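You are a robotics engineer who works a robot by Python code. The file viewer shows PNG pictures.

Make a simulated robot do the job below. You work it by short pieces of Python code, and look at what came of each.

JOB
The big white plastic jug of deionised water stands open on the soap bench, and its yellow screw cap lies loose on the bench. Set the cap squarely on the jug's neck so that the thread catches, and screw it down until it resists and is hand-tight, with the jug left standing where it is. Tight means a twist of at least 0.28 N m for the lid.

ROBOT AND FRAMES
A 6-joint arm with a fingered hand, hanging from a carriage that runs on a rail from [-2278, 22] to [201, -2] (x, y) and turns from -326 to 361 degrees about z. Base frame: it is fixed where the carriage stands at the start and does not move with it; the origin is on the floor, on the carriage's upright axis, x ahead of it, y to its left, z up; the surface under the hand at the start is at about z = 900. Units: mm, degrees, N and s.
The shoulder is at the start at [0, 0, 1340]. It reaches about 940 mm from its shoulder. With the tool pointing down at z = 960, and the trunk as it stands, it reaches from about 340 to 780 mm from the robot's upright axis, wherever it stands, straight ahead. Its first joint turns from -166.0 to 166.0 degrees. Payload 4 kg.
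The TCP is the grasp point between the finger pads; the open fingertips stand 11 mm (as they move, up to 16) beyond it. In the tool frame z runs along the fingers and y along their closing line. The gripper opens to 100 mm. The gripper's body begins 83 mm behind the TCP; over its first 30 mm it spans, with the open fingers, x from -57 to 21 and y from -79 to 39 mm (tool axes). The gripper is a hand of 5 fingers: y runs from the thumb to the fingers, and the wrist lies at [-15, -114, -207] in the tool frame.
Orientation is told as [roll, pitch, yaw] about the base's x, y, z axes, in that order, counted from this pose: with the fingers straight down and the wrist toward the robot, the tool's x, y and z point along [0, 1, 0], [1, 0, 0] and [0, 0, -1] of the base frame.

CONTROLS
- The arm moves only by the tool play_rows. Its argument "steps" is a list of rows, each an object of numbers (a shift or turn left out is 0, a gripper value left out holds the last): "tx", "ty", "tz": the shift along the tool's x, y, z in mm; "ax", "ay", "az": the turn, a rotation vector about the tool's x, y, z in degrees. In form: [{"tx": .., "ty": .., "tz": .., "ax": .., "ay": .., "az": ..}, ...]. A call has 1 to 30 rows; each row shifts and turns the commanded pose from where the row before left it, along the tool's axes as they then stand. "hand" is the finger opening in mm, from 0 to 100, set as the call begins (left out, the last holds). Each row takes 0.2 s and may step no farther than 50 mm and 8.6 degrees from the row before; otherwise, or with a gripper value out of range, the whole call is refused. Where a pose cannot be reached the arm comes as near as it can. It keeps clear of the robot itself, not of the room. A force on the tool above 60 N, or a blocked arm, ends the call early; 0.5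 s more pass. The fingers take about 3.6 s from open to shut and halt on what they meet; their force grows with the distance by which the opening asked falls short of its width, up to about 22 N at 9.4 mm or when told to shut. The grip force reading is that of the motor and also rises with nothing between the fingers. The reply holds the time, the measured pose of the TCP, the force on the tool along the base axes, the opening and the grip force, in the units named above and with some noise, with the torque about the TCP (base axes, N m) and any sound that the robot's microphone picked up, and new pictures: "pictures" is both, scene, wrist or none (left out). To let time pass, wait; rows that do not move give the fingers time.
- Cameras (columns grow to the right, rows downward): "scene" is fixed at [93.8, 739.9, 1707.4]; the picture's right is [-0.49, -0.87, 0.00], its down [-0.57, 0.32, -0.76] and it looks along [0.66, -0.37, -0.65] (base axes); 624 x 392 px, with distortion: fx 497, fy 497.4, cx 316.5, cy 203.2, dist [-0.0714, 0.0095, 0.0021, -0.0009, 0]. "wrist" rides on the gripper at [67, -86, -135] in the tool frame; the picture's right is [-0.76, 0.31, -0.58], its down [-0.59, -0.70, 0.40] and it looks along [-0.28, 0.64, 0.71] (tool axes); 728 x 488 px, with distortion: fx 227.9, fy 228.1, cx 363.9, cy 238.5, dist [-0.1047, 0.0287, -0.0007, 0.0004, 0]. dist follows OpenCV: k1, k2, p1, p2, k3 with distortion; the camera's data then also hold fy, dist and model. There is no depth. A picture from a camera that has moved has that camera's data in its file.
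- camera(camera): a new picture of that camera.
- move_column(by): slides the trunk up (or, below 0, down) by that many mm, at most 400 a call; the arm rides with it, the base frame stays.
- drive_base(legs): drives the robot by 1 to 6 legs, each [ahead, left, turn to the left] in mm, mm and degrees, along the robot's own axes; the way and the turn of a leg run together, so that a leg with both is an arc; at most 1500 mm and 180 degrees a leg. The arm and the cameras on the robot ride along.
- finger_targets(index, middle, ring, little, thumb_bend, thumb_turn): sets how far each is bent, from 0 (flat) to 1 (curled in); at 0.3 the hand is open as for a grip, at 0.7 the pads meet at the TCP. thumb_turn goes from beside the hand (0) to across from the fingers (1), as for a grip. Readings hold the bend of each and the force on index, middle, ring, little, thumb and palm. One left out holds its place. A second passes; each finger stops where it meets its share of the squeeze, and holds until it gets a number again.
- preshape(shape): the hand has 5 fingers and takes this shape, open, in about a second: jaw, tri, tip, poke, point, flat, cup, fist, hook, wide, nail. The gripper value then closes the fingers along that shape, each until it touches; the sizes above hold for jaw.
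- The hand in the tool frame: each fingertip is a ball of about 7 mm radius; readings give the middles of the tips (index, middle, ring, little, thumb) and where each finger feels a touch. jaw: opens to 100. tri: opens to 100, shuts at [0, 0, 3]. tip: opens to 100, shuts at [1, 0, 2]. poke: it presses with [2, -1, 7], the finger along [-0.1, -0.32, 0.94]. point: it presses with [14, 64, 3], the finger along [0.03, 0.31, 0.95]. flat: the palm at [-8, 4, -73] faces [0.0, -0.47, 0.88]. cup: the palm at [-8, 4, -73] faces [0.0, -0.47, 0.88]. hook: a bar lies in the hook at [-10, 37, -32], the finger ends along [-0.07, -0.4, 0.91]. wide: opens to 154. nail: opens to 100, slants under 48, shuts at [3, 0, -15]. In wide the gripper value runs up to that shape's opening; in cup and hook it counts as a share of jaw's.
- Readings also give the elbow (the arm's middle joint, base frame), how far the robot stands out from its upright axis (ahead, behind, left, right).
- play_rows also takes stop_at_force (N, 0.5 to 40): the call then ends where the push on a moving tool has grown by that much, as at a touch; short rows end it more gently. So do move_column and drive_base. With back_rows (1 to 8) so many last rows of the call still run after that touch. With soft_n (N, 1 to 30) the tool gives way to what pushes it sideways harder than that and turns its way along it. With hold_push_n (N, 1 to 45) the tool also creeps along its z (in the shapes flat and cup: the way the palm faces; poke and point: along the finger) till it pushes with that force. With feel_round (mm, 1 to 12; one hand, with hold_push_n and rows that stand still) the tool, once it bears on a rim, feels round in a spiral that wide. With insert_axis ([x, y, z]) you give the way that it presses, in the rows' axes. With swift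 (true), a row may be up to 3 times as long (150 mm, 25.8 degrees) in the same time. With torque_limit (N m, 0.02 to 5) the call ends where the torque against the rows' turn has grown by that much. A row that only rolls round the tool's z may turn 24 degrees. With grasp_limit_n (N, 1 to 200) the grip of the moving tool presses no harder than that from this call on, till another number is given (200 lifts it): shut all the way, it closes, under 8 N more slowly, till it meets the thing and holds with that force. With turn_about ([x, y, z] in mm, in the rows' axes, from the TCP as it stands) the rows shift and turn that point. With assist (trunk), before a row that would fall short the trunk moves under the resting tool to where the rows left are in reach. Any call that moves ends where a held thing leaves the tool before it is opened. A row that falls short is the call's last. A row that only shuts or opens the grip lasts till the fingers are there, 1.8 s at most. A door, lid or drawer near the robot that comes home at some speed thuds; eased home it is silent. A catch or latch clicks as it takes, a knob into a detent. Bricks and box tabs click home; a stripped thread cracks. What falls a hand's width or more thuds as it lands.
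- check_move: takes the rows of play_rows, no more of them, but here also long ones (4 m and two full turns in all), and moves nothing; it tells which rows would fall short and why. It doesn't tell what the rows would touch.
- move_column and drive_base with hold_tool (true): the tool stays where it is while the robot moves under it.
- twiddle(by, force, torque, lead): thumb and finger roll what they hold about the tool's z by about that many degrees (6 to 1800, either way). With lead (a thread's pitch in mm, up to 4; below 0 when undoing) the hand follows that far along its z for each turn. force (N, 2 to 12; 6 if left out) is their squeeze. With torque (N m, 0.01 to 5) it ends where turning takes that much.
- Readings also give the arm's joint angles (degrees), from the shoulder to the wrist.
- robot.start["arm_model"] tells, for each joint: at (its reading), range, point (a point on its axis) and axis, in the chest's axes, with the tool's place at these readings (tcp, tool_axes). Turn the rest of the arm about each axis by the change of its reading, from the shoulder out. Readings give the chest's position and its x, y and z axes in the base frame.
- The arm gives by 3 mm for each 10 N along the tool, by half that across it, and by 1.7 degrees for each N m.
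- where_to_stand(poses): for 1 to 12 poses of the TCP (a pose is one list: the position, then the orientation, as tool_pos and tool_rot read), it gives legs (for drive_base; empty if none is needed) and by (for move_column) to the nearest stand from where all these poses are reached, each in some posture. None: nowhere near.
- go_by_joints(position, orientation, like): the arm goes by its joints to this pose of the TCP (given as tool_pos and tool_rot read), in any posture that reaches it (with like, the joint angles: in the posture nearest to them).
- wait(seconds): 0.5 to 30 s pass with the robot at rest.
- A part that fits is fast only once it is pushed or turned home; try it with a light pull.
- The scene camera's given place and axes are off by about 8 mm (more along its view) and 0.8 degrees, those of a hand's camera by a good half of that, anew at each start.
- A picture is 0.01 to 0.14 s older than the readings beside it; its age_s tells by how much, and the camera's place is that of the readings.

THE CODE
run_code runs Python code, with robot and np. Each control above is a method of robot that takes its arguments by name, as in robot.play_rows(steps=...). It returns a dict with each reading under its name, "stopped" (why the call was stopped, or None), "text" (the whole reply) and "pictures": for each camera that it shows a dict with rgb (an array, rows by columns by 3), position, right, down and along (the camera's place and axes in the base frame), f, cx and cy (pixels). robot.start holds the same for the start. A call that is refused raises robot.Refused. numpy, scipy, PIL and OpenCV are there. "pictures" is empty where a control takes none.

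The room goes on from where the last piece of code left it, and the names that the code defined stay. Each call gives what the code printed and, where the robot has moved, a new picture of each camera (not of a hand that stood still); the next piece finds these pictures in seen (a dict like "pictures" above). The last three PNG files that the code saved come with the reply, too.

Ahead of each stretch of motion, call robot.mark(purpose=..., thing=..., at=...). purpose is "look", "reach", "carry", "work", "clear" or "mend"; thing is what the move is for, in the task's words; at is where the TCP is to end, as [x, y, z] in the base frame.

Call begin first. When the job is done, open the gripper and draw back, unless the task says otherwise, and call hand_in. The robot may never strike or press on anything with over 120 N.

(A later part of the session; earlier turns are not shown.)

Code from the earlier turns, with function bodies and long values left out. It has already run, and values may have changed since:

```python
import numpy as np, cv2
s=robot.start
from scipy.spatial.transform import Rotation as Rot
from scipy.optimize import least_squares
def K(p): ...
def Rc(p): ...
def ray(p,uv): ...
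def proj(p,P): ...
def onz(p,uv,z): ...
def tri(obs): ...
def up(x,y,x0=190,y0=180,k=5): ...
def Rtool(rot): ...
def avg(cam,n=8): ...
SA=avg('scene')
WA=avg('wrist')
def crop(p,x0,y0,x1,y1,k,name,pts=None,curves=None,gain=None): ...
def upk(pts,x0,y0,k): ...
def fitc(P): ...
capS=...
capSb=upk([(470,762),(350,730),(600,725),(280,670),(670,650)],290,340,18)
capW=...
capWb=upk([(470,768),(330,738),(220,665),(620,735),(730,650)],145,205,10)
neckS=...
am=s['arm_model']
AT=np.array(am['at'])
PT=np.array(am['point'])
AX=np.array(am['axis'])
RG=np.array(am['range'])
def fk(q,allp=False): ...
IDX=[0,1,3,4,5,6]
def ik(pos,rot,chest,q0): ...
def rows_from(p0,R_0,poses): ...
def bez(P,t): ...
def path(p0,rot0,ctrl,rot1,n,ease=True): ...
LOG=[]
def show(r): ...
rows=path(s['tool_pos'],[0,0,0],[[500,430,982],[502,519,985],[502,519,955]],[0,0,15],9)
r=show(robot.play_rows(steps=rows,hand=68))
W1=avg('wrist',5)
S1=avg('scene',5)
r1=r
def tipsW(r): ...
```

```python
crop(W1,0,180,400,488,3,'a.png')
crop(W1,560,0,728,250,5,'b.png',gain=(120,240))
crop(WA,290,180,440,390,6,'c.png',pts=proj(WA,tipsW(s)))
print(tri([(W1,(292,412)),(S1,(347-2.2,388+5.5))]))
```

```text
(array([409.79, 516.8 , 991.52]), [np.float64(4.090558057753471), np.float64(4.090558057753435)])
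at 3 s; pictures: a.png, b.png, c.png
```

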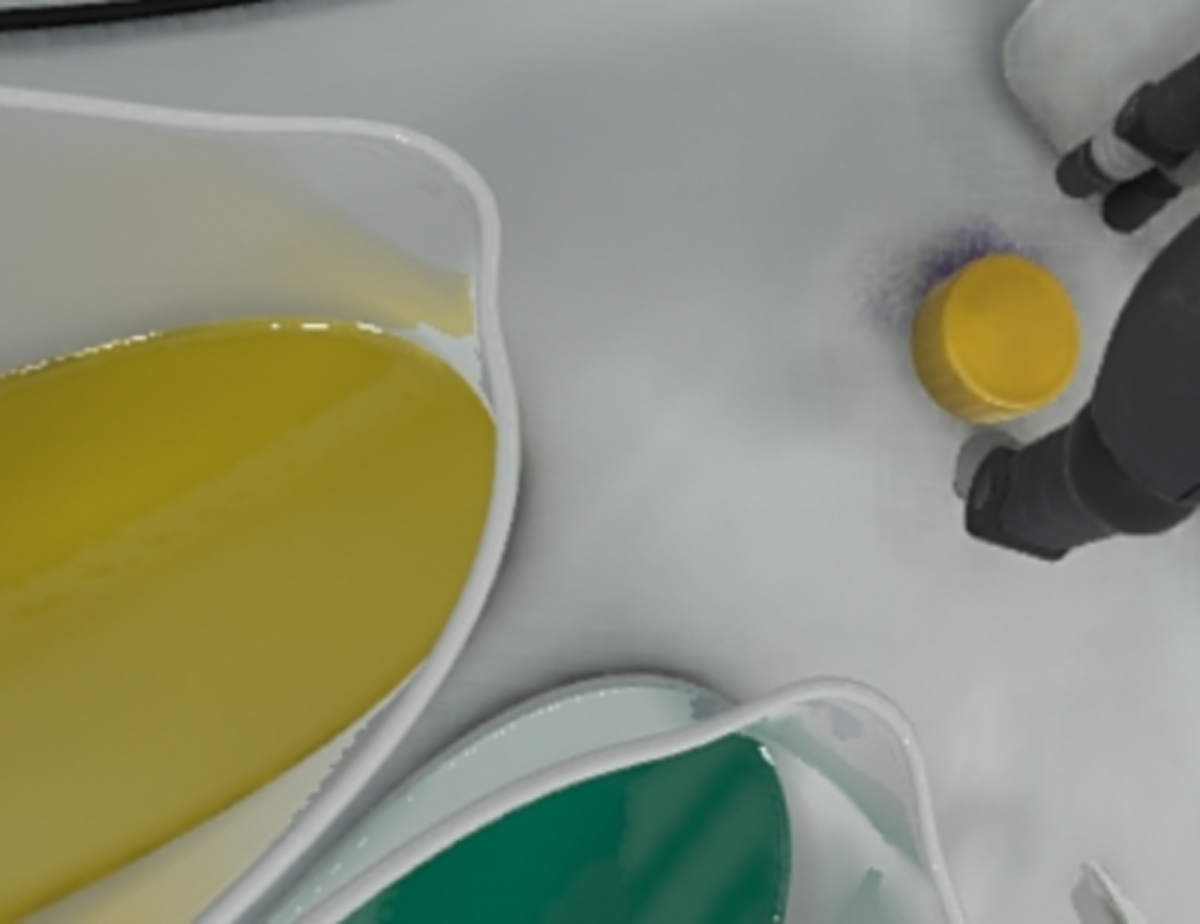

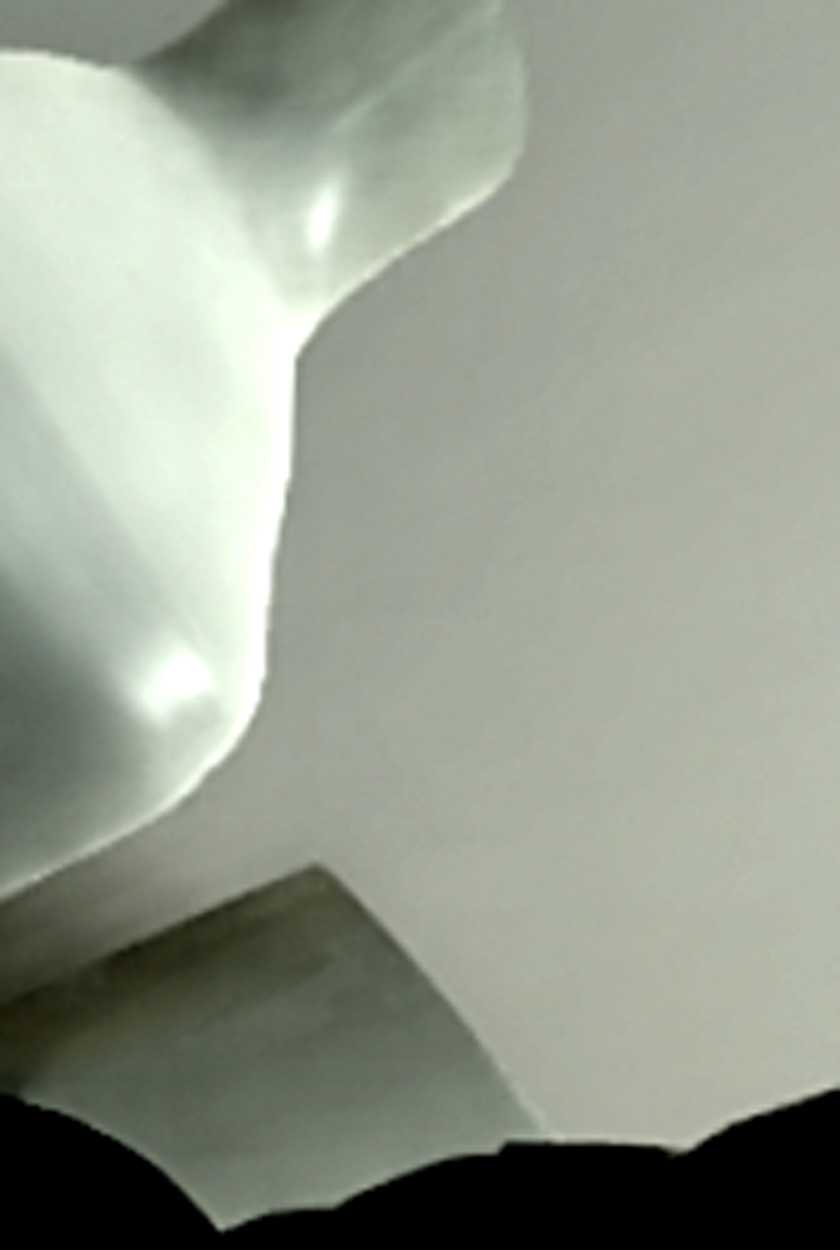

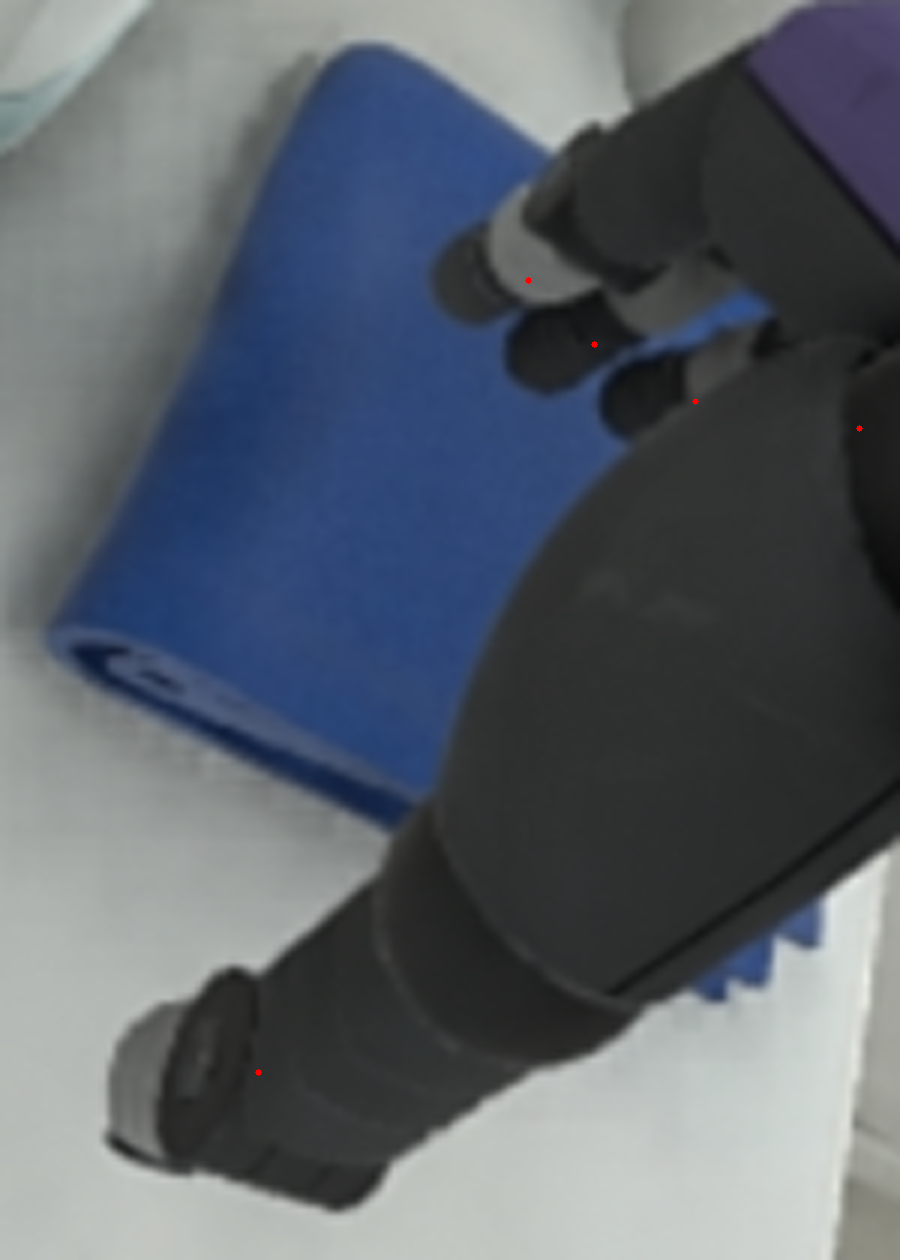

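```python
crop(SA,300,235,420,350,10,'a.png',pts=proj(SA,tipsW(s)))
crop(S1,300,235,430,345,10,'b.png')
crop(SA,330,350,520,392,7,'c.png')
```

```text
at 3 s; pictures: a.png, b.png, c.png
```

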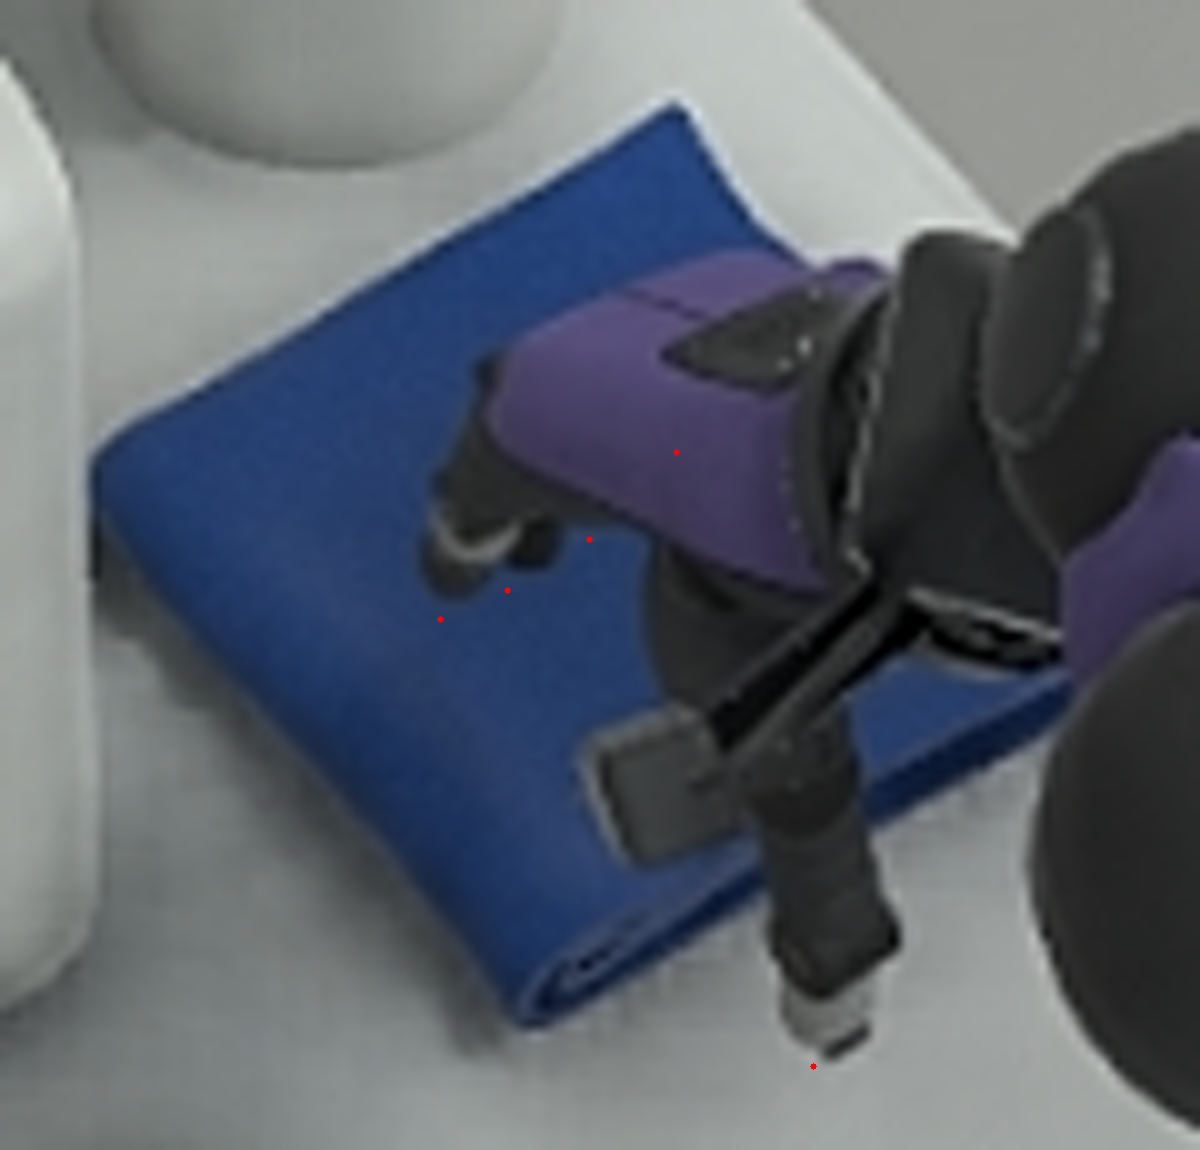

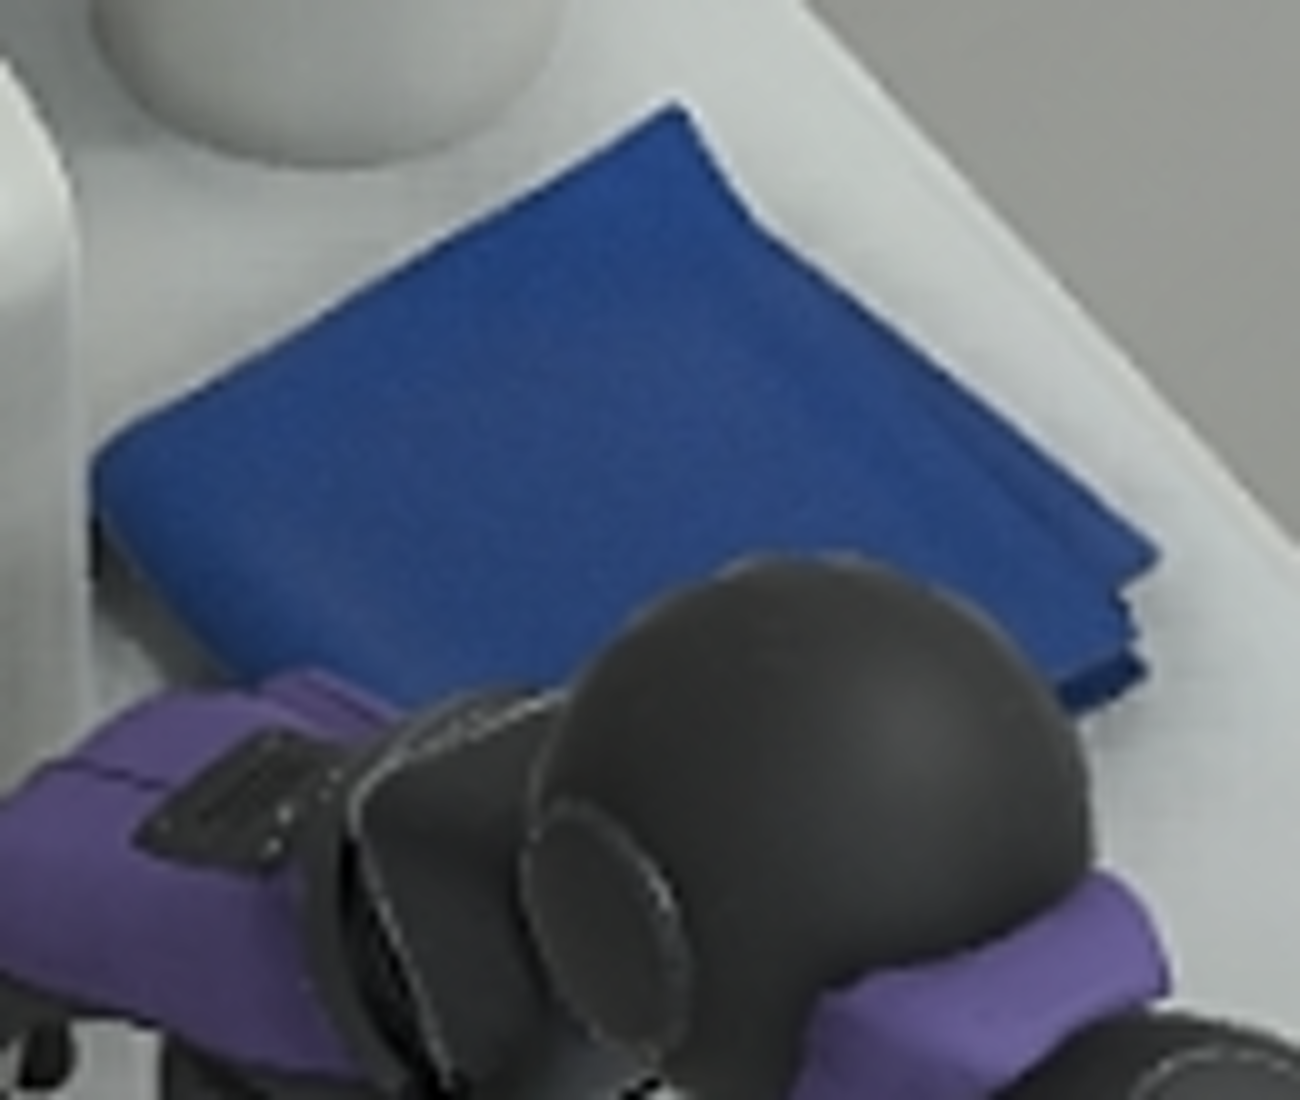

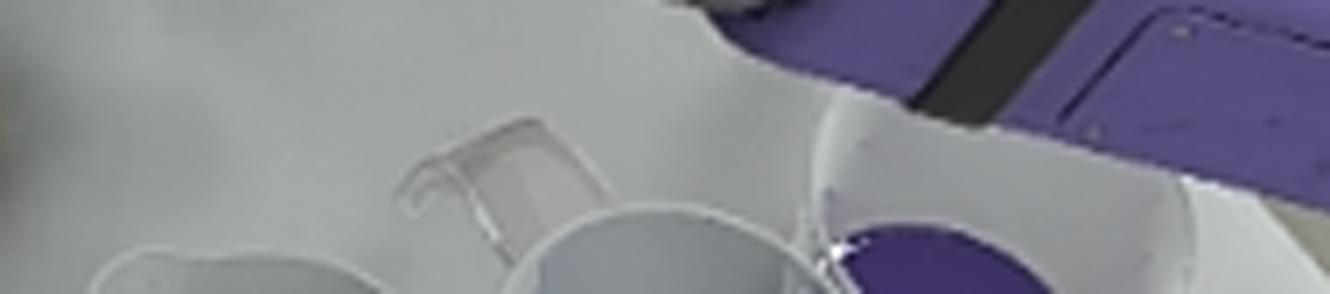

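```python
def corr(p,c):
    q=dict(p);R=Rc(p);U,_,V=np.linalg.svd(R);R=U@V
    q['position']=np.array(p['position'])+R.T@c[:3]
    R2=Rot.from_rotvec(c[3:6],degrees=True).as_matrix()@R
    q['right'],q['down'],q['along']=R2;return q
def circ(c,z,r,n=180):
    a=np.linspace(0,2*np.pi,n);return np.c_[c[0]+r*np.cos(a),c[1]+r*np.sin(a),np.full(n,z)]
def cres(p,uv,c,z,r):
    P=np.atleast_2d(onz(p,uv,z));d=P[:,:2]-c[:2];n=np.linalg.norm(d,axis=1);u=d/n[:,None]
    Q=np.c_[c[:2]+u*r,np.full(len(P),z)];T=Q+np.c_[-u[:,1],u[:,0],np.zeros(len(P))]*.1
    a=proj(p,Q);t=proj(p,T)-a;t/=np.linalg.norm(t,axis=1)[:,None];e=np.array(uv)-a
    return e[:,0]*t[:,1]-e[:,1]*t[:,0]
capW1=upk([(510,446),(590,480),(645,555),(661,630),(640,705),(590,752),(530,768),(460,738),(405,675),(382,590),(400,505),(450,458)],250,190,6)
capW1b=upk([(322,625),(335,560),(340,700),(385,760),(450,788)],250,190,6)
tipobs=[('w',WA,tipsW(s)[:3],upk([(475,280),(549,351),(644,400)],290,180,6)),
        ('w',W1,tipsW(r1)[:2],upk([(657,291),(752,361)],250,190,6)),
        ('s',SA,tipsW(s)[[0,1,4]],upk([(457,563),(527,533),(828,1012)],300,235,10)),
        ('s',S1,tipsW(r1)[:2],upk([(363,665),(440,605)],260,280,10))]
lm=[[('s',SA,upk([(590,963)],300,235,10)[0]),('w',WA,upk([(158,681)],290,180,6)[0]),('w',W1,upk([(1018,960)],250,190,6)[0])],
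    [('s',S1,upk([(1160,553)],300,235,10)[0]),('w',WA,upk([(820,947)],290,180,6)[0])],
    [('s',S1,upk([(1148,675)],300,235,10)[0]),('w',WA,upk([(724,1000)],290,180,6)[0]),('w',W1,np.array([483.,416]))]]
def res1(x):
    cw,cs,cap=x[:6],x[6:12],x[12:17];L=x[17:].reshape(-1,3);C={'w':cw,'s':cs}
    o=[cw[:3]/4,cw[3:]/.4,cs[:3]/[7,7,10],cs[3:]/.7,[(cap[2]-cap[3]-900)/4]]
    for k,p,t,b in [('s',SA,capS,capSb),('w',WA,capW,capWb),('w',W1,capW1,capW1b)]:
        q=corr(p,C[k]);o+=[cres(q,t,cap,cap[2],cap[4])/.5,cres(q,b,cap,cap[2]-cap[3],cap[4])/.5]
    for k,p,P,uv in tipobs: o.append((proj(corr(p,C[k]),P)-uv).ravel()/(2 if k=='w' else 1))
    for X,l in zip(L,lm):
        for k,p,uv in l:o.append((proj(corr(p,C[k]),X)[0]-uv)/.8)
    return np.concatenate(o)
x0=np.r_[np.zeros(12),503,519,921,22,22.6,np.concatenate([onz(l[0][1],l[0][2],905) for l in lm])]
f=least_squares(res1,x0,loss='soft_l1');x=f.x;sd=np.sqrt(np.diag(np.linalg.inv(f.jac.T@f.jac)))
print(x[:6],x[6:12],x[12:17],x[17:],f.cost);print(sd[:17]);print(f.fun[-36:])
cw,cs,cap=x[:6],x[6:12],x[12:17]
w1=corr(W1,cw);w0=corr(WA,cw);sc_=corr(SA,cs)
gb1=upk([(625,675),(540,690),(460,735),(380,795),(700,688)],0,180,3);gb0=np.array([(10,410),(50,407),(85,418),(99,445),(92,480)])
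print('green base',fitc(onz(w1,gb1,900)),fitc(onz(w0,gb0,900)),fitc(np.r_[onz(w1,gb1,900),onz(w0,gb0,900)]))
gr=upk([(330,915),(420,850),(520,797),(620,762),(950,915)],0,180,3);grS=upk([(250,256),(320,263),(380,290)],330,350,7)
yr=upk([(10,98),(120,110),(507,450),(495,550),(440,660),(370,760),(290,845),(215,918)],0,180,3)
yl=upk([(10,375),(150,337),(300,320),(420,345),(490,420),(400,690),(280,775),(130,860),(10,918)],0,180,3)
for z in (980,1000,1010,1020,1030,1040):
    print(z,'green',fitc(onz(w1,gr,z)),fitc(np.r_[onz(w1,gr,z),onz(sc_,grS,z)]),'yellow',fitc(onz(w1,yr,z)))
for z in (900,940,960,980): print(z,fitc(onz(w1,yl,z)))
print(tri([(w1,upk([(885,705)],0,180,3)[0]),(sc_,upk([(135,252)],330,350,7)[0])]))
print(onz(w1,upk([(420,325),(470,365),(490,400),(530,500),(500,600)],0,180,3),900))
```

```text
[ 7.95  0.53 -0.25 -0.17  0.02 -0.5 ] [-1.82 -0.   -9.25  0.53  0.16  0.11] [506.6  515.7  921.93  22.02  23.12] [529.56 408.88 918.88 557.63 253.66 915.22 539.88 269.27 906.4 ] 11.438346558741165
[1.28 1.47 2.26 0.37 0.31 0.2  5.84 6.01 5.08 0.38 0.35 0.34 1.82 0.78 2.29 0.72 0.14]
[-0.07 -0.   -0.52 -0.6   0.11 -0.01  0.39  0.02 -0.43  0.47  0.18  0.03 -0.26  0.17 -0.18 -0.81  0.29 -0.72  0.19  0.04  0.86 -0.43 -0.27  0.14 -0.02 -0.36
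  0.12  0.3   0.11 -0.16 -0.12 -0.26 -0.06  0.27 -0.01 -0.11]
green base (array([359.2, 503.6]), np.float64(40.68), np.float64(0.19)) (array([355.2, 505.4]), np.float64(44.57), np.float64(0.03)) (array([359.3, 503.7]), np.float64(40.6), np.float64(0.34))
980 green (array([357.4, 500.5]), np.float64(46.46), np.float64(0.08)) (array([360.4, 500.9]), np.float64(44.53), np.float64(0.55)) yellow (array([368.5, 596.8]), np.float64(46.04), np.float64(0.15))
1000 green (array([365.7, 510.2]), np.float64(38.23), np.float64(0.06)) (array([361.2, 510. ]), np.float64(40.84), np.float64(1.3)) yellow (array([374.8, 589.4]), np.float64(37.89), np.float64(0.12))
1010 green (array([369.9, 515. ]), np.float64(34.12), np.float64(0.06)) (array([362. , 514.5]), np.float64(39.12), np.float64(2.19)) yellow (array([378. , 585.8]), np.float64(33.82), np.float64(0.11))
1020 green (array([374. , 519.9]), np.float64(30.01), np.float64(0.05)) (array([362.8, 518.7]), np.float64(37.76), np.float64(3.05)) yellow (array([381.2, 582.1]), np.float64(29.74), np.float64(0.1))
1030 green (array([378.2, 524.8]), np.float64(25.9), np.float64(0.04)) (array([363.5, 522.8]), np.float64(36.81), np.float64(3.85)) yellow (array([384.4, 578.5]), np.float64(25.67), np.float64(0.08))
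1040 green (array([382.4, 529.6]), np.float64(21.79), np.float64(0.04)) (array([364.1, 526.7]), np.float64(36.28), np.float64(4.59)) yellow (array([387.6, 574.8]), np.float64(21.59), np.float64(0.07))
900 (array([369. , 596.7]), np.float64(40.16), np.float64(0.36))
940 (array([376.4, 588.2]), np.float64(31.83), np.float64(0.29))
960 (array([380. , 583.9]), np.float64(27.67), np.float64(0.25))
980 (array([383.7, 579.6]), np.float64(23.51), np.float64(0.21))
(array([413.61, 507.94, 983.43]), [np.float64(1.6248262510791662), np.float64(1.6248262510791158)])
[[410.1  611.98 900.  ]
 [411.5  598.84 900.  ]
 [409.71 590.11 900.  ]
 [402.39 567.89 900.  ]
 [387.79 556.21 900.  ]]
at 3 s; pictures: none, as the robot has not moved
```

```python
robot.mark(purpose='reach',thing='yellow screw cap',at=[506.6,515.7,916.5])
rows=path(r['tool_pos'],[0,0,15],[[506.6,515.7,945],[506.6,515.7,916.5]],[0,0,15],5)
r=show(robot.play_rows(steps=rows,hand=58));r2=r
W2=avg('wrist',4);S2=avg('scene',4)
w2=corr(W2,cw)
crop(W2,290,200,440,380,7,'a.png',pts=proj(w2,tipsW(r)),curves=[proj(w2,circ(cap,cap[2],cap[4])),proj(w2,circ(cap,cap[2]-cap[3],cap[4]))])
crop(S2,270,310,370,392,10,'b.png',pts=proj(sc_,tipsW(r)))
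```

```text
time_s: 4.6
tool_pos: [506.3, 517.5, 916.1]
tool_rot: [0.0, 0.2, 15.0]
force: [0.2, -0.4, 0.2]
moment: [0.01, -0.01, 0.01]
opening: 59.2
grasp_force: 0.0
shape: tri
bend: [0.47, 0.47, 0.94, 0.96, 0.46, 1.0]
finger forces: [0.1, 0.0, 0.1, 0.0, 0.0, 0.1]
fingertips: [[9.0, 37.3, 4.1], [-8.6, 36.1, 4.0], [-24.1, -16.7, -40.7], [-32.7, -14.3, -48.7], [0.6, -35.9, 2.3]]
joint angles: [-54.9, 50.5, 0.0, 44.9, 45.3, -57.2, -6.6]
elbow: [178.0, 253.1, 1131.3]
joints allow a turn about the tool's z of: [10.0, -60.0]
trunk travel left (down, up): [-452.0, 148.0]
robot x, y, heading: [-2.6, -0.3, -0.2]
stands out: [574.0, 99.0, 574.0, 100.0]
chest position: [0.5, -1.2, 1339.8]
chest axes: [[1.0, 0.0, 0.0], [0.0, 1.0, 0.0], [0.0, 0.0, 1.0]]
wrist [array([ 406.9,  559.5, 1050.7]), array([ 406.9,  559.5, 1050.7]), array([ 406.9,  559.5, 1050.7])]
scene [array([  93.8,  739.9, 1707.4]), array([  93.8,  739.9, 1707.4]), array([  93.8,  739.9, 1707.4])]
at 5 s; pictures: scene, wrist, a.png, b.png
```

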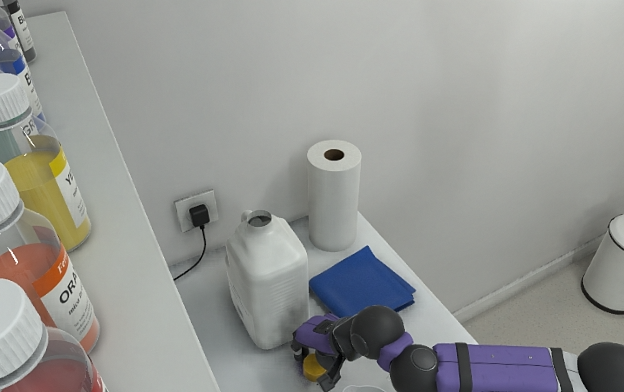

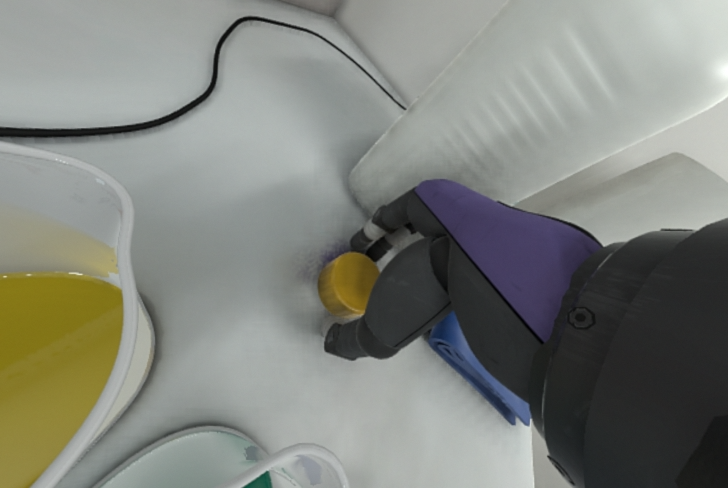

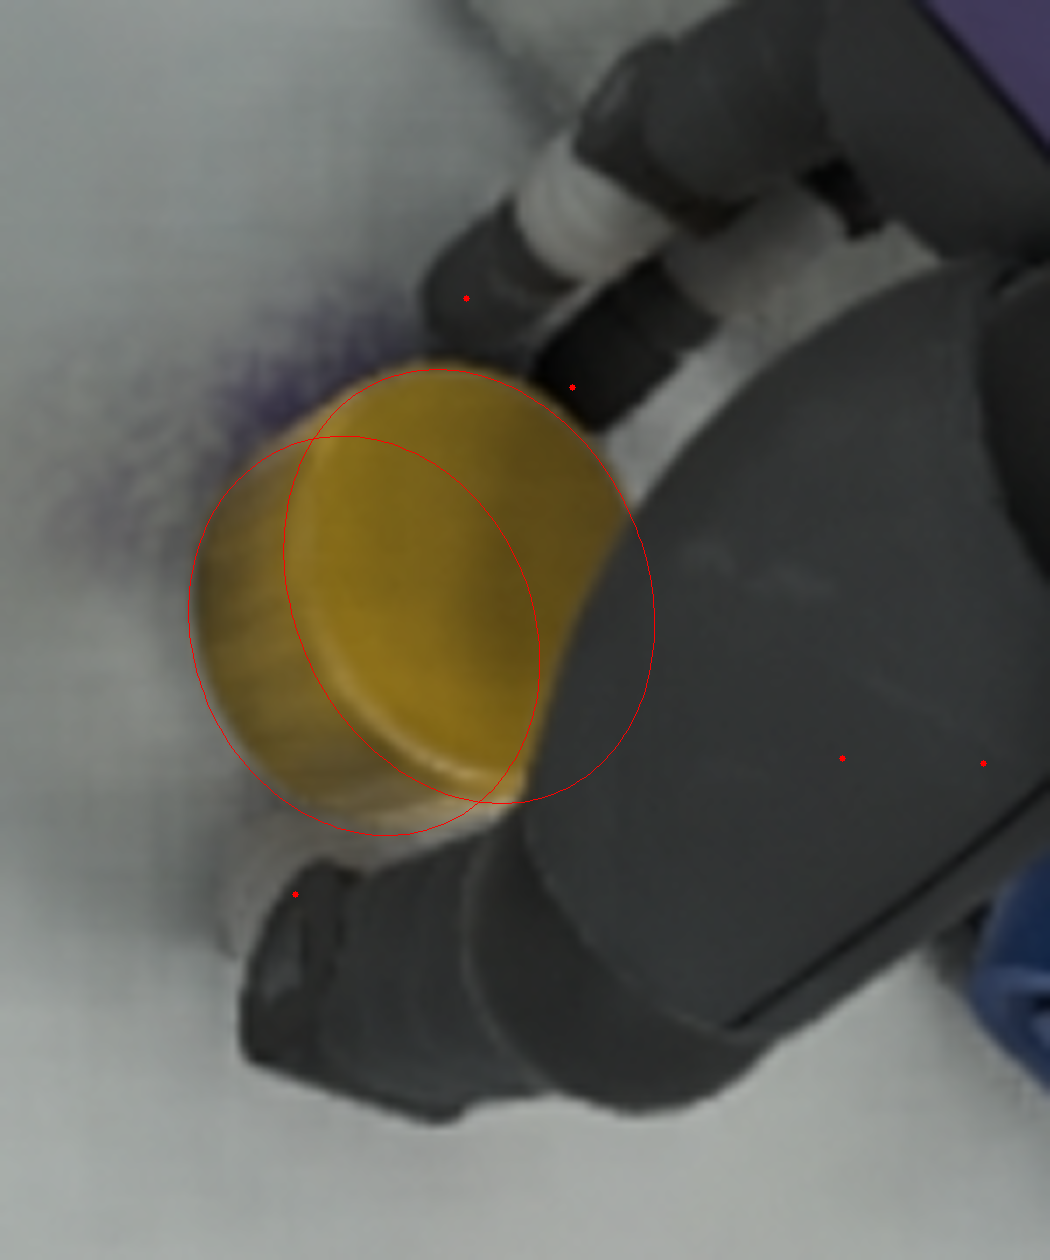

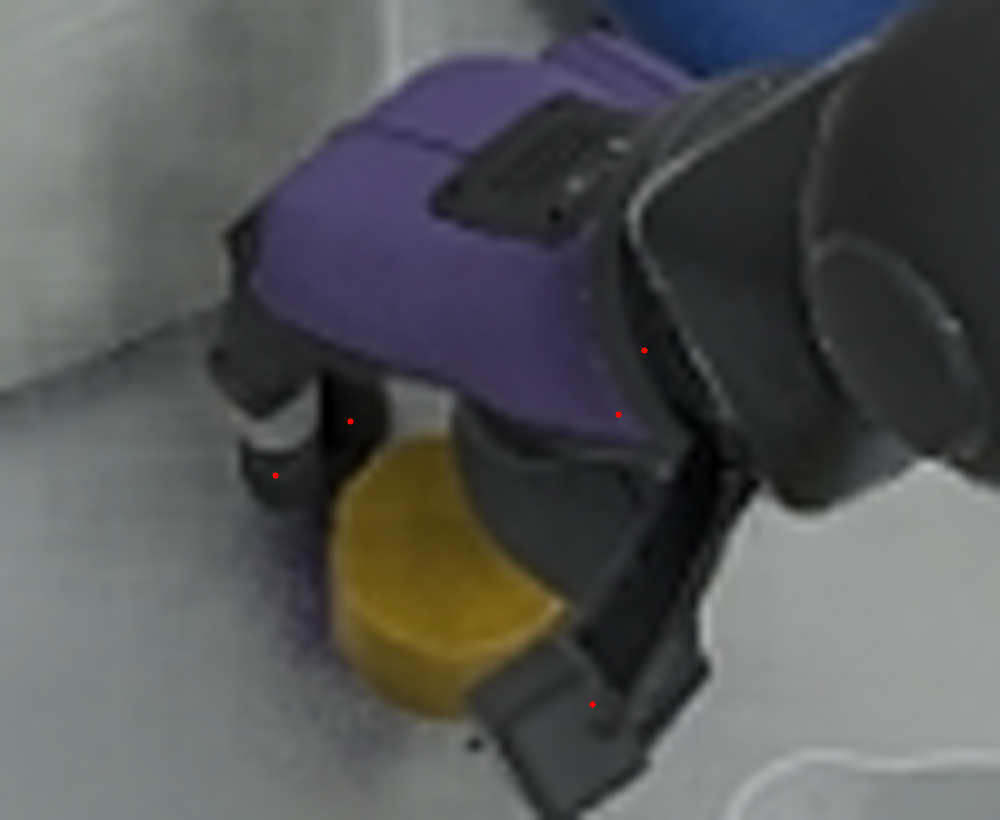

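```python
r=show(robot.play_rows(steps=[{'tx':-1.8,'ty':0.3},{},{},{},{}],hand=0));r3=r
W3=avg('wrist',4);w3=corr(W3,cw)
crop(W3,290,200,440,380,7,'a.png',pts=proj(w3,tipsW(r)),curves=[proj(w3,circ(cap,cap[2],cap[4])),proj(w3,circ(cap,cap[2]-cap[3],cap[4]))])
# neck estimate with corrected cameras
for z in (1140,1150,1160,1170,1180):
    c,rr,e=fitc(onz(sc_,neckS,z));print(z,c,rr,e)
crop(W1,560,0,728,120,7,'b.png',gain=(120,240),curves=[proj(w1,circ(fitc(onz(sc_,neckS,z))[0],z,21)) for z in (1150,1160,1170)])
```

```text
time_s: 6.1
tool_pos: [507.6, 515.3, 917.0]
tool_rot: [0.0, 0.2, 15.0]
force: [-0.3, 0.1, 0.7]
mean force: [-0.04, 0.01, -0.07]
moment: [-0.04, -0.01, 0.02]
opening: 39.5
grasp_force: 21.9
shape: tri
bend: [0.56, 0.56, 0.96, 0.98, 0.54, 1.0]
finger forces: [9.7, 8.5, 0.1, 0.0, 18.9, 0.0]
fingertips: [[9.2, 24.6, 3.6], [-10.2, 23.6, 3.3], [-23.5, -17.8, -43.3], [-31.7, -16.6, -52.9], [0.0, -30.2, 1.7]]
touch: [[6.6, 21.5, 4.3], [-8.4, 20.6, 4.3], -, -, [0.6, -25.3, 2.3]]
joint angles: [-54.7, 50.3, 0.0, 45.4, 45.3, -57.4, -6.9]
elbow: [177.5, 252.9, 1129.8]
joints allow a turn about the tool's z of: [10.0, -70.0]
trunk travel left (down, up): [-452.0, 148.0]
robot x, y, heading: [-2.6, -0.3, -0.2]
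stands out: [568.0, 99.0, 571.0, 100.0]
chest position: [0.5, -1.2, 1339.8]
chest axes: [[1.0, 0.0, 0.0], [0.0, 1.0, 0.0], [0.0, 0.0, 1.0]]
wrist [array([ 408.5,  557.9, 1051.3]), array([ 408.5,  557.9, 1051.3]), array([ 408.5,  557.9, 1051.3])]
1140 [680.8 529.3] 21.0 0.51
1150 [670.5 533. ] 20.63 0.5
1160 [660.2 536.8] 20.26 0.49
1170 [649.8 540.5] 19.9 0.48
1180 [639.5 544.3] 19.53 0.47
at 6 s; pictures: scene, wrist, a.png, b.png
```

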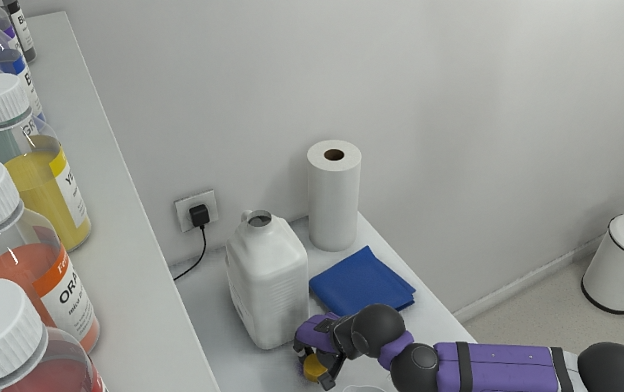

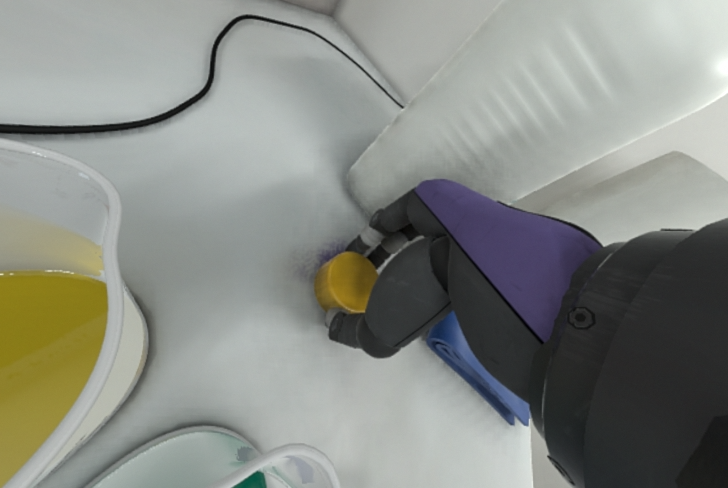

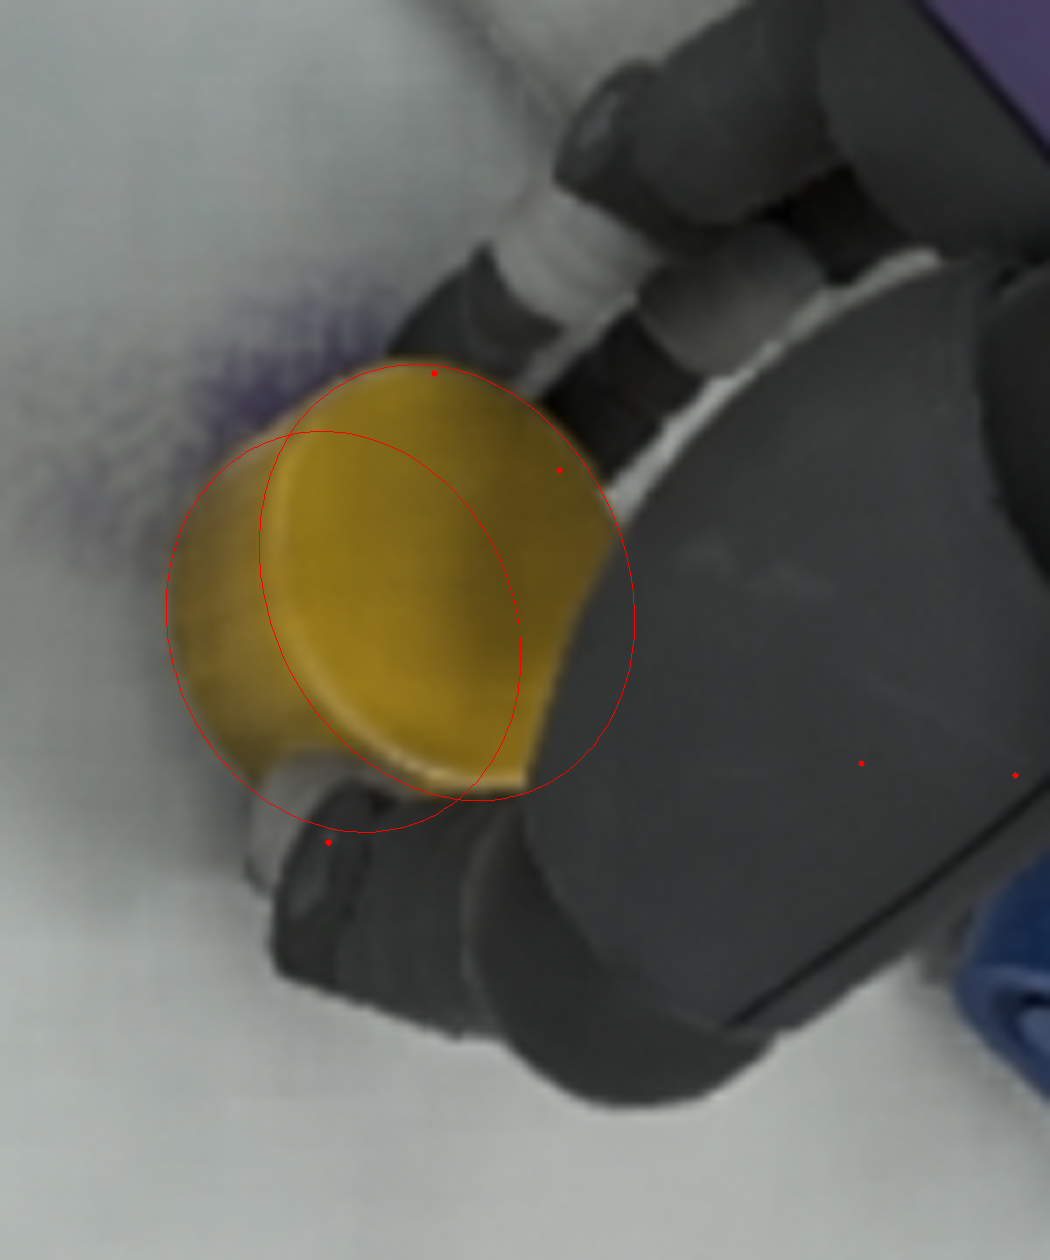

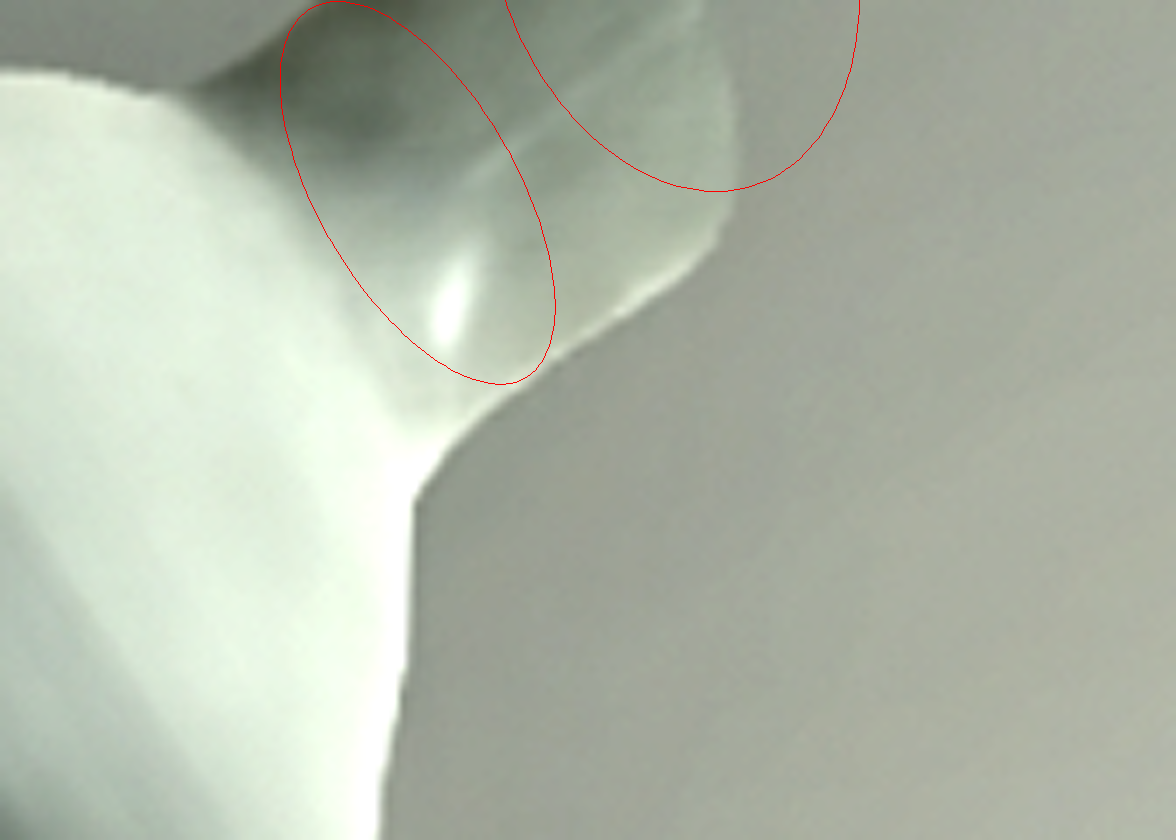

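```python
robot.mark(purpose='carry',thing='yellow screw cap',at=[664,535,1175])
r=show(robot.move_column(by=147))
for chest,pos in (([0,-1,1487],[460,533,1205]),([200,-2,1487],[664,535,1205]),([200,-2,1487],[664,535,1165])):
    print(chest,pos);q=np.array([-60,60,0,30,75,-50,0.])
    for yaw in range(-25,121,5):
        qq,e=ik(pos,[0,0,yaw],np.array(chest),q)
        if e<1: print('  ',yaw,qq.round(0));q=qq
```

```text
time_s: 8.5
tool_pos: [507.1, 514.8, 1062.4]
tool_rot: [0.0, 0.2, 15.0]
force: [0.3, -0.2, 0.1]
moment: [0.03, -0.01, -0.01]
opening: 36.1
grasp_force: 22.3
shape: tri
bend: [0.56, 0.57, 1.0, 1.0, 0.55, 1.0]
finger forces: [10.4, 10.0, 0.1, 0.0, 20.9, 0.0]
fingertips: [[9.2, 23.4, 3.5], [-8.5, 23.6, 4.2], [-23.6, -19.5, -54.9], [-31.9, -16.9, -62.3], [0.3, -30.1, 3.2]]
touch: [[6.7, 19.8, 4.7], [-6.4, 20.2, 4.4], -, -, [-0.3, -25.1, 3.5]]
joint angles: [-54.7, 50.3, 0.0, 45.4, 45.2, -57.3, -6.8]
elbow: [177.9, 254.3, 1279.4]
trunk travel left (down, up): [-599.0, 1.0]
robot x, y, heading: [-2.6, -0.3, -0.2]
stands out: [568.0, 99.0, 571.0, 100.0]
chest position: [0.2, -0.8, 1485.2]
chest axes: [[1.0, 0.0, 0.0], [0.0, 1.0, 0.0], [0.0, 0.0, 1.0]]
[0, -1, 1487] [460, 533, 1205]
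   -10 [-64.  76.   0.  18.  79. -54.  -6.]
   -5 [-64.  71.   0.  28.  82. -55. -16.]
   0 [-63.  68.   0.  36.  83. -57. -24.]
   5 [-63.  66.   0.  42.  83. -59. -30.]
   10 [-62.  63.   0.  47.  83. -61. -36.]
   15 [-62.  62.   0.  52.  81. -64. -40.]
   20 [-61.  60.   0.  55.  80. -66. -44.]
   25 [-60.  58.   0.  59.  77. -69. -47.]
   30 [-59.  57.   0.  62.  74. -72. -50.]
   35 [-58.  55.   0.  64.  70. -76. -51.]
   40 [-56.  54.   0.  67.  63. -79. -49.]
   45 [-55.  52.   0.  71.  52. -83. -44.]
[200, -2, 1487] [664, 535, 1205]
   -10 [-64.  77.   0.  14.  76. -53.  -2.]
   -5 [-64.  72.   0.  26.  80. -55. -14.]
   0 [-63.  69.   0.  34.  81. -57. -22.]
   5 [-63.  66.   0.  40.  81. -59. -28.]
   10 [-62.  64.   0.  46.  81. -61. -34.]
   15 [-61.  62.   0.  50.  79. -64. -38.]
   20 [-60.  60.   0.  54.  77. -66. -42.]
   25 [-60.  59.   0.  58.  75. -69. -45.]
   30 [-59.  57.   0.  61.  71. -72. -47.]
   35 [-57.  56.   0.  63.  67. -76. -48.]
   40 [-56.  54.   0.  66.  60. -79. -46.]
   45 [-54.  51.   0.  70.  47. -83. -39.]
[200, -2, 1487] [664, 535, 1165]
   -10 [-64.  74.   0.  14.  71. -52.   3.]
   -5 [-64.  69.   0.  26.  75. -55.  -8.]
   0 [-63.  65.   0.  34.  76. -56. -15.]
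   5 [-63.  62.   0.  41.  75. -58. -22.]
   10 [-62.  60.   0.  47.  74. -61. -27.]
   15 [-61.  58.   0.  51.  72. -63. -31.]
   20 [-60.  56.   0.  55.  69. -66. -34.]
   25 [-59.  54.   0.  59.  66. -68. -36.]
   30 [-58.  52.   0.  62.  61. -71. -37.]
   35 [-57.  50.   0.  65.  54. -74. -35.]
   40 [-55.  48.   0.  69.  44. -77. -31.]
   45 [-52.  46.   0.  72.  24. -80. -18.]
   50 [-45.  46.   0.  72. -17. -80.  13.]
   55 [-42.  48.   0.  68. -39. -77.  28.]
   60 [-40.  50.   0.  65. -49. -74.  32.]
   65 [-39.  53.   0.  61. -56. -71.  33.]
   70 [-38.  55.   0.  57. -60. -68.  31.]
   75 [-37.  57.   0.  52. -63. -65.  29.]
   80 [-36.  59.   0.  47. -65. -63.  25.]
   85 [-35.  62.   0.  41. -67. -60.  20.]
   90 [-35.  65.   0.  34. -67. -58.  14.]
   95 [-35.  69.   0.  26. -66. -55.   7.]
   100 [-35.  75.   0.  11. -61. -51.  -6.]
at 9 s; pictures: scene, wrist
```

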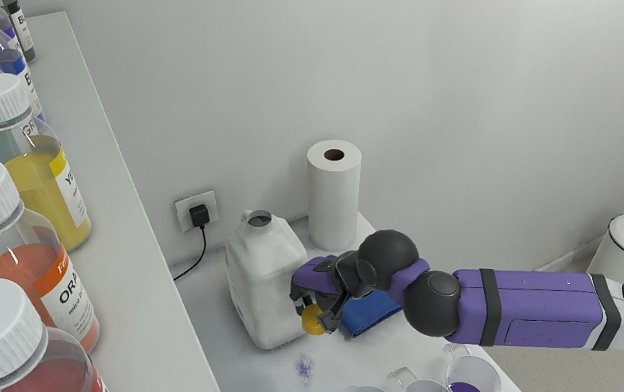

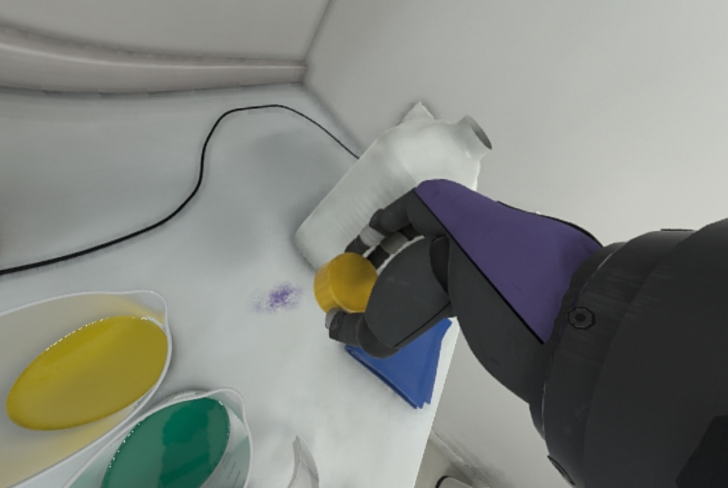

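```python
r4=r;W4=avg('wrist',6);S4=avg('scene',4);w4=corr(W4,cw)
neck=np.array([664.5,535.3,1156,20.5])
crop(W4,440,100,510,170,16,'a.png',gain=(60,230),curves=[proj(w4,circ(neck,neck[2],neck[3]))])
def toW(r,P): return np.array(r['tool_pos'])+np.array(P)@Rtool(r['tool_rot']).T
crop(W4,290,200,440,380,7,'b.png',curves=[proj(w3,circ(cap,cap[2],cap[4])),proj(w3,circ(cap,cap[2]-cap[3],cap[4]))])
crop(W4,380,80,520,200,8,'c.png',gain=(100,230))
def plan(p0,y0,ctrl,y1,n,pw):
    out=[]
    for i in range(1,n+1):
        t=i/n
        out.append((bez([p0]+ctrl,t),y0+(y1-y0)*(1-(1-t)**pw)))
    return out
pl=plan(r['tool_pos'],15,[[490,520,1090],[462,533,1130],[462,535,1200]],88,14,1.5)
q=np.array(r['joint angles'])
for p,y in pl:
    q,e=ik(p,[0,0,y],np.array(r['chest position']),q);print(p,round(y,1),q.round(0),round(e,2))
rows=rows_from(r['tool_pos'],Rtool([0,0,15]),[(p,Rtool([0,0,y])) for p,y in pl])
print(robot.check_move(steps=rows)['text'])
```

```text
wrist [array([ 408.3,  558.6, 1196.6]), array([ 408.3,  558.6, 1196.6]), array([ 408.3,  558.6, 1196.6])]
scene [array([  93.8,  739.9, 1707.4]), array([  93.8,  739.9, 1707.4]), array([  93.8,  739.9, 1707.4])]
[ 503.28  516.03 1068.51] 22.7 [-53.  47.   0.  53.  39. -61. -10.] 0.0
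[ 499.22  517.45 1075.04] 30.1 [-52.  45.   0.  58.  31. -65. -11.] 0.0
[ 494.99  519.03 1082.02] 37.2 [-49.  43.   0.  62.  20. -68.  -9.] 0.0
[ 490.68  520.73 1089.5 ] 43.9 [-46.  42.   0.  65.   4. -70.  -2.] 0.0
[ 486.38  522.5  1097.52] 50.4 [-43.  43.   0.  65. -13. -71.   7.] 0.0
[ 482.17  524.3  1106.1 ] 56.5 [-41.  45.   0.  64. -29. -70.  15.] 0.0
[ 478.14  526.1  1115.3 ] 62.2 [-39.  47.   0.  61. -41. -69.  20.] 0.0
[ 474.37  527.85 1125.15] 67.5 [-38.  50.   0.  57. -50. -67.  23.] 0.0
[ 470.94  529.5  1135.68] 72.4 [-37.  53.   0.  54. -56. -65.  24.] 0.0
[ 467.95  531.03 1146.94] 76.9 [-36.  56.   0.  50. -62. -63.  24.] 0.0
[ 465.47  532.38 1158.96] 80.8 [-36.  59.   0.  47. -66. -62.  24.] 0.0
[ 463.6   533.52 1171.79] 84.1 [-35.  62.   0.  43. -69. -61.  24.] 0.0
[ 462.41  534.41 1185.45] 86.6 [-35.  64.   0.  40. -71. -60.  23.] 0.0
[ 462.  535. 1200.] 88.0 [-35.  67.   0.  38. -73. -60.  24.] 0.0
every row is in reach
fingertips at the last pose, as now bent (base frame): [[454.0, 559.0, 1197.0], [472.0, 559.0, 1197.0], [484.0, 515.0, 1256.0], [494.0, 517.0, 1264.0], [461.0, 505.0, 1198.0]]
at 9 s; pictures: scene, wrist, a.png, b.png, c.png
```

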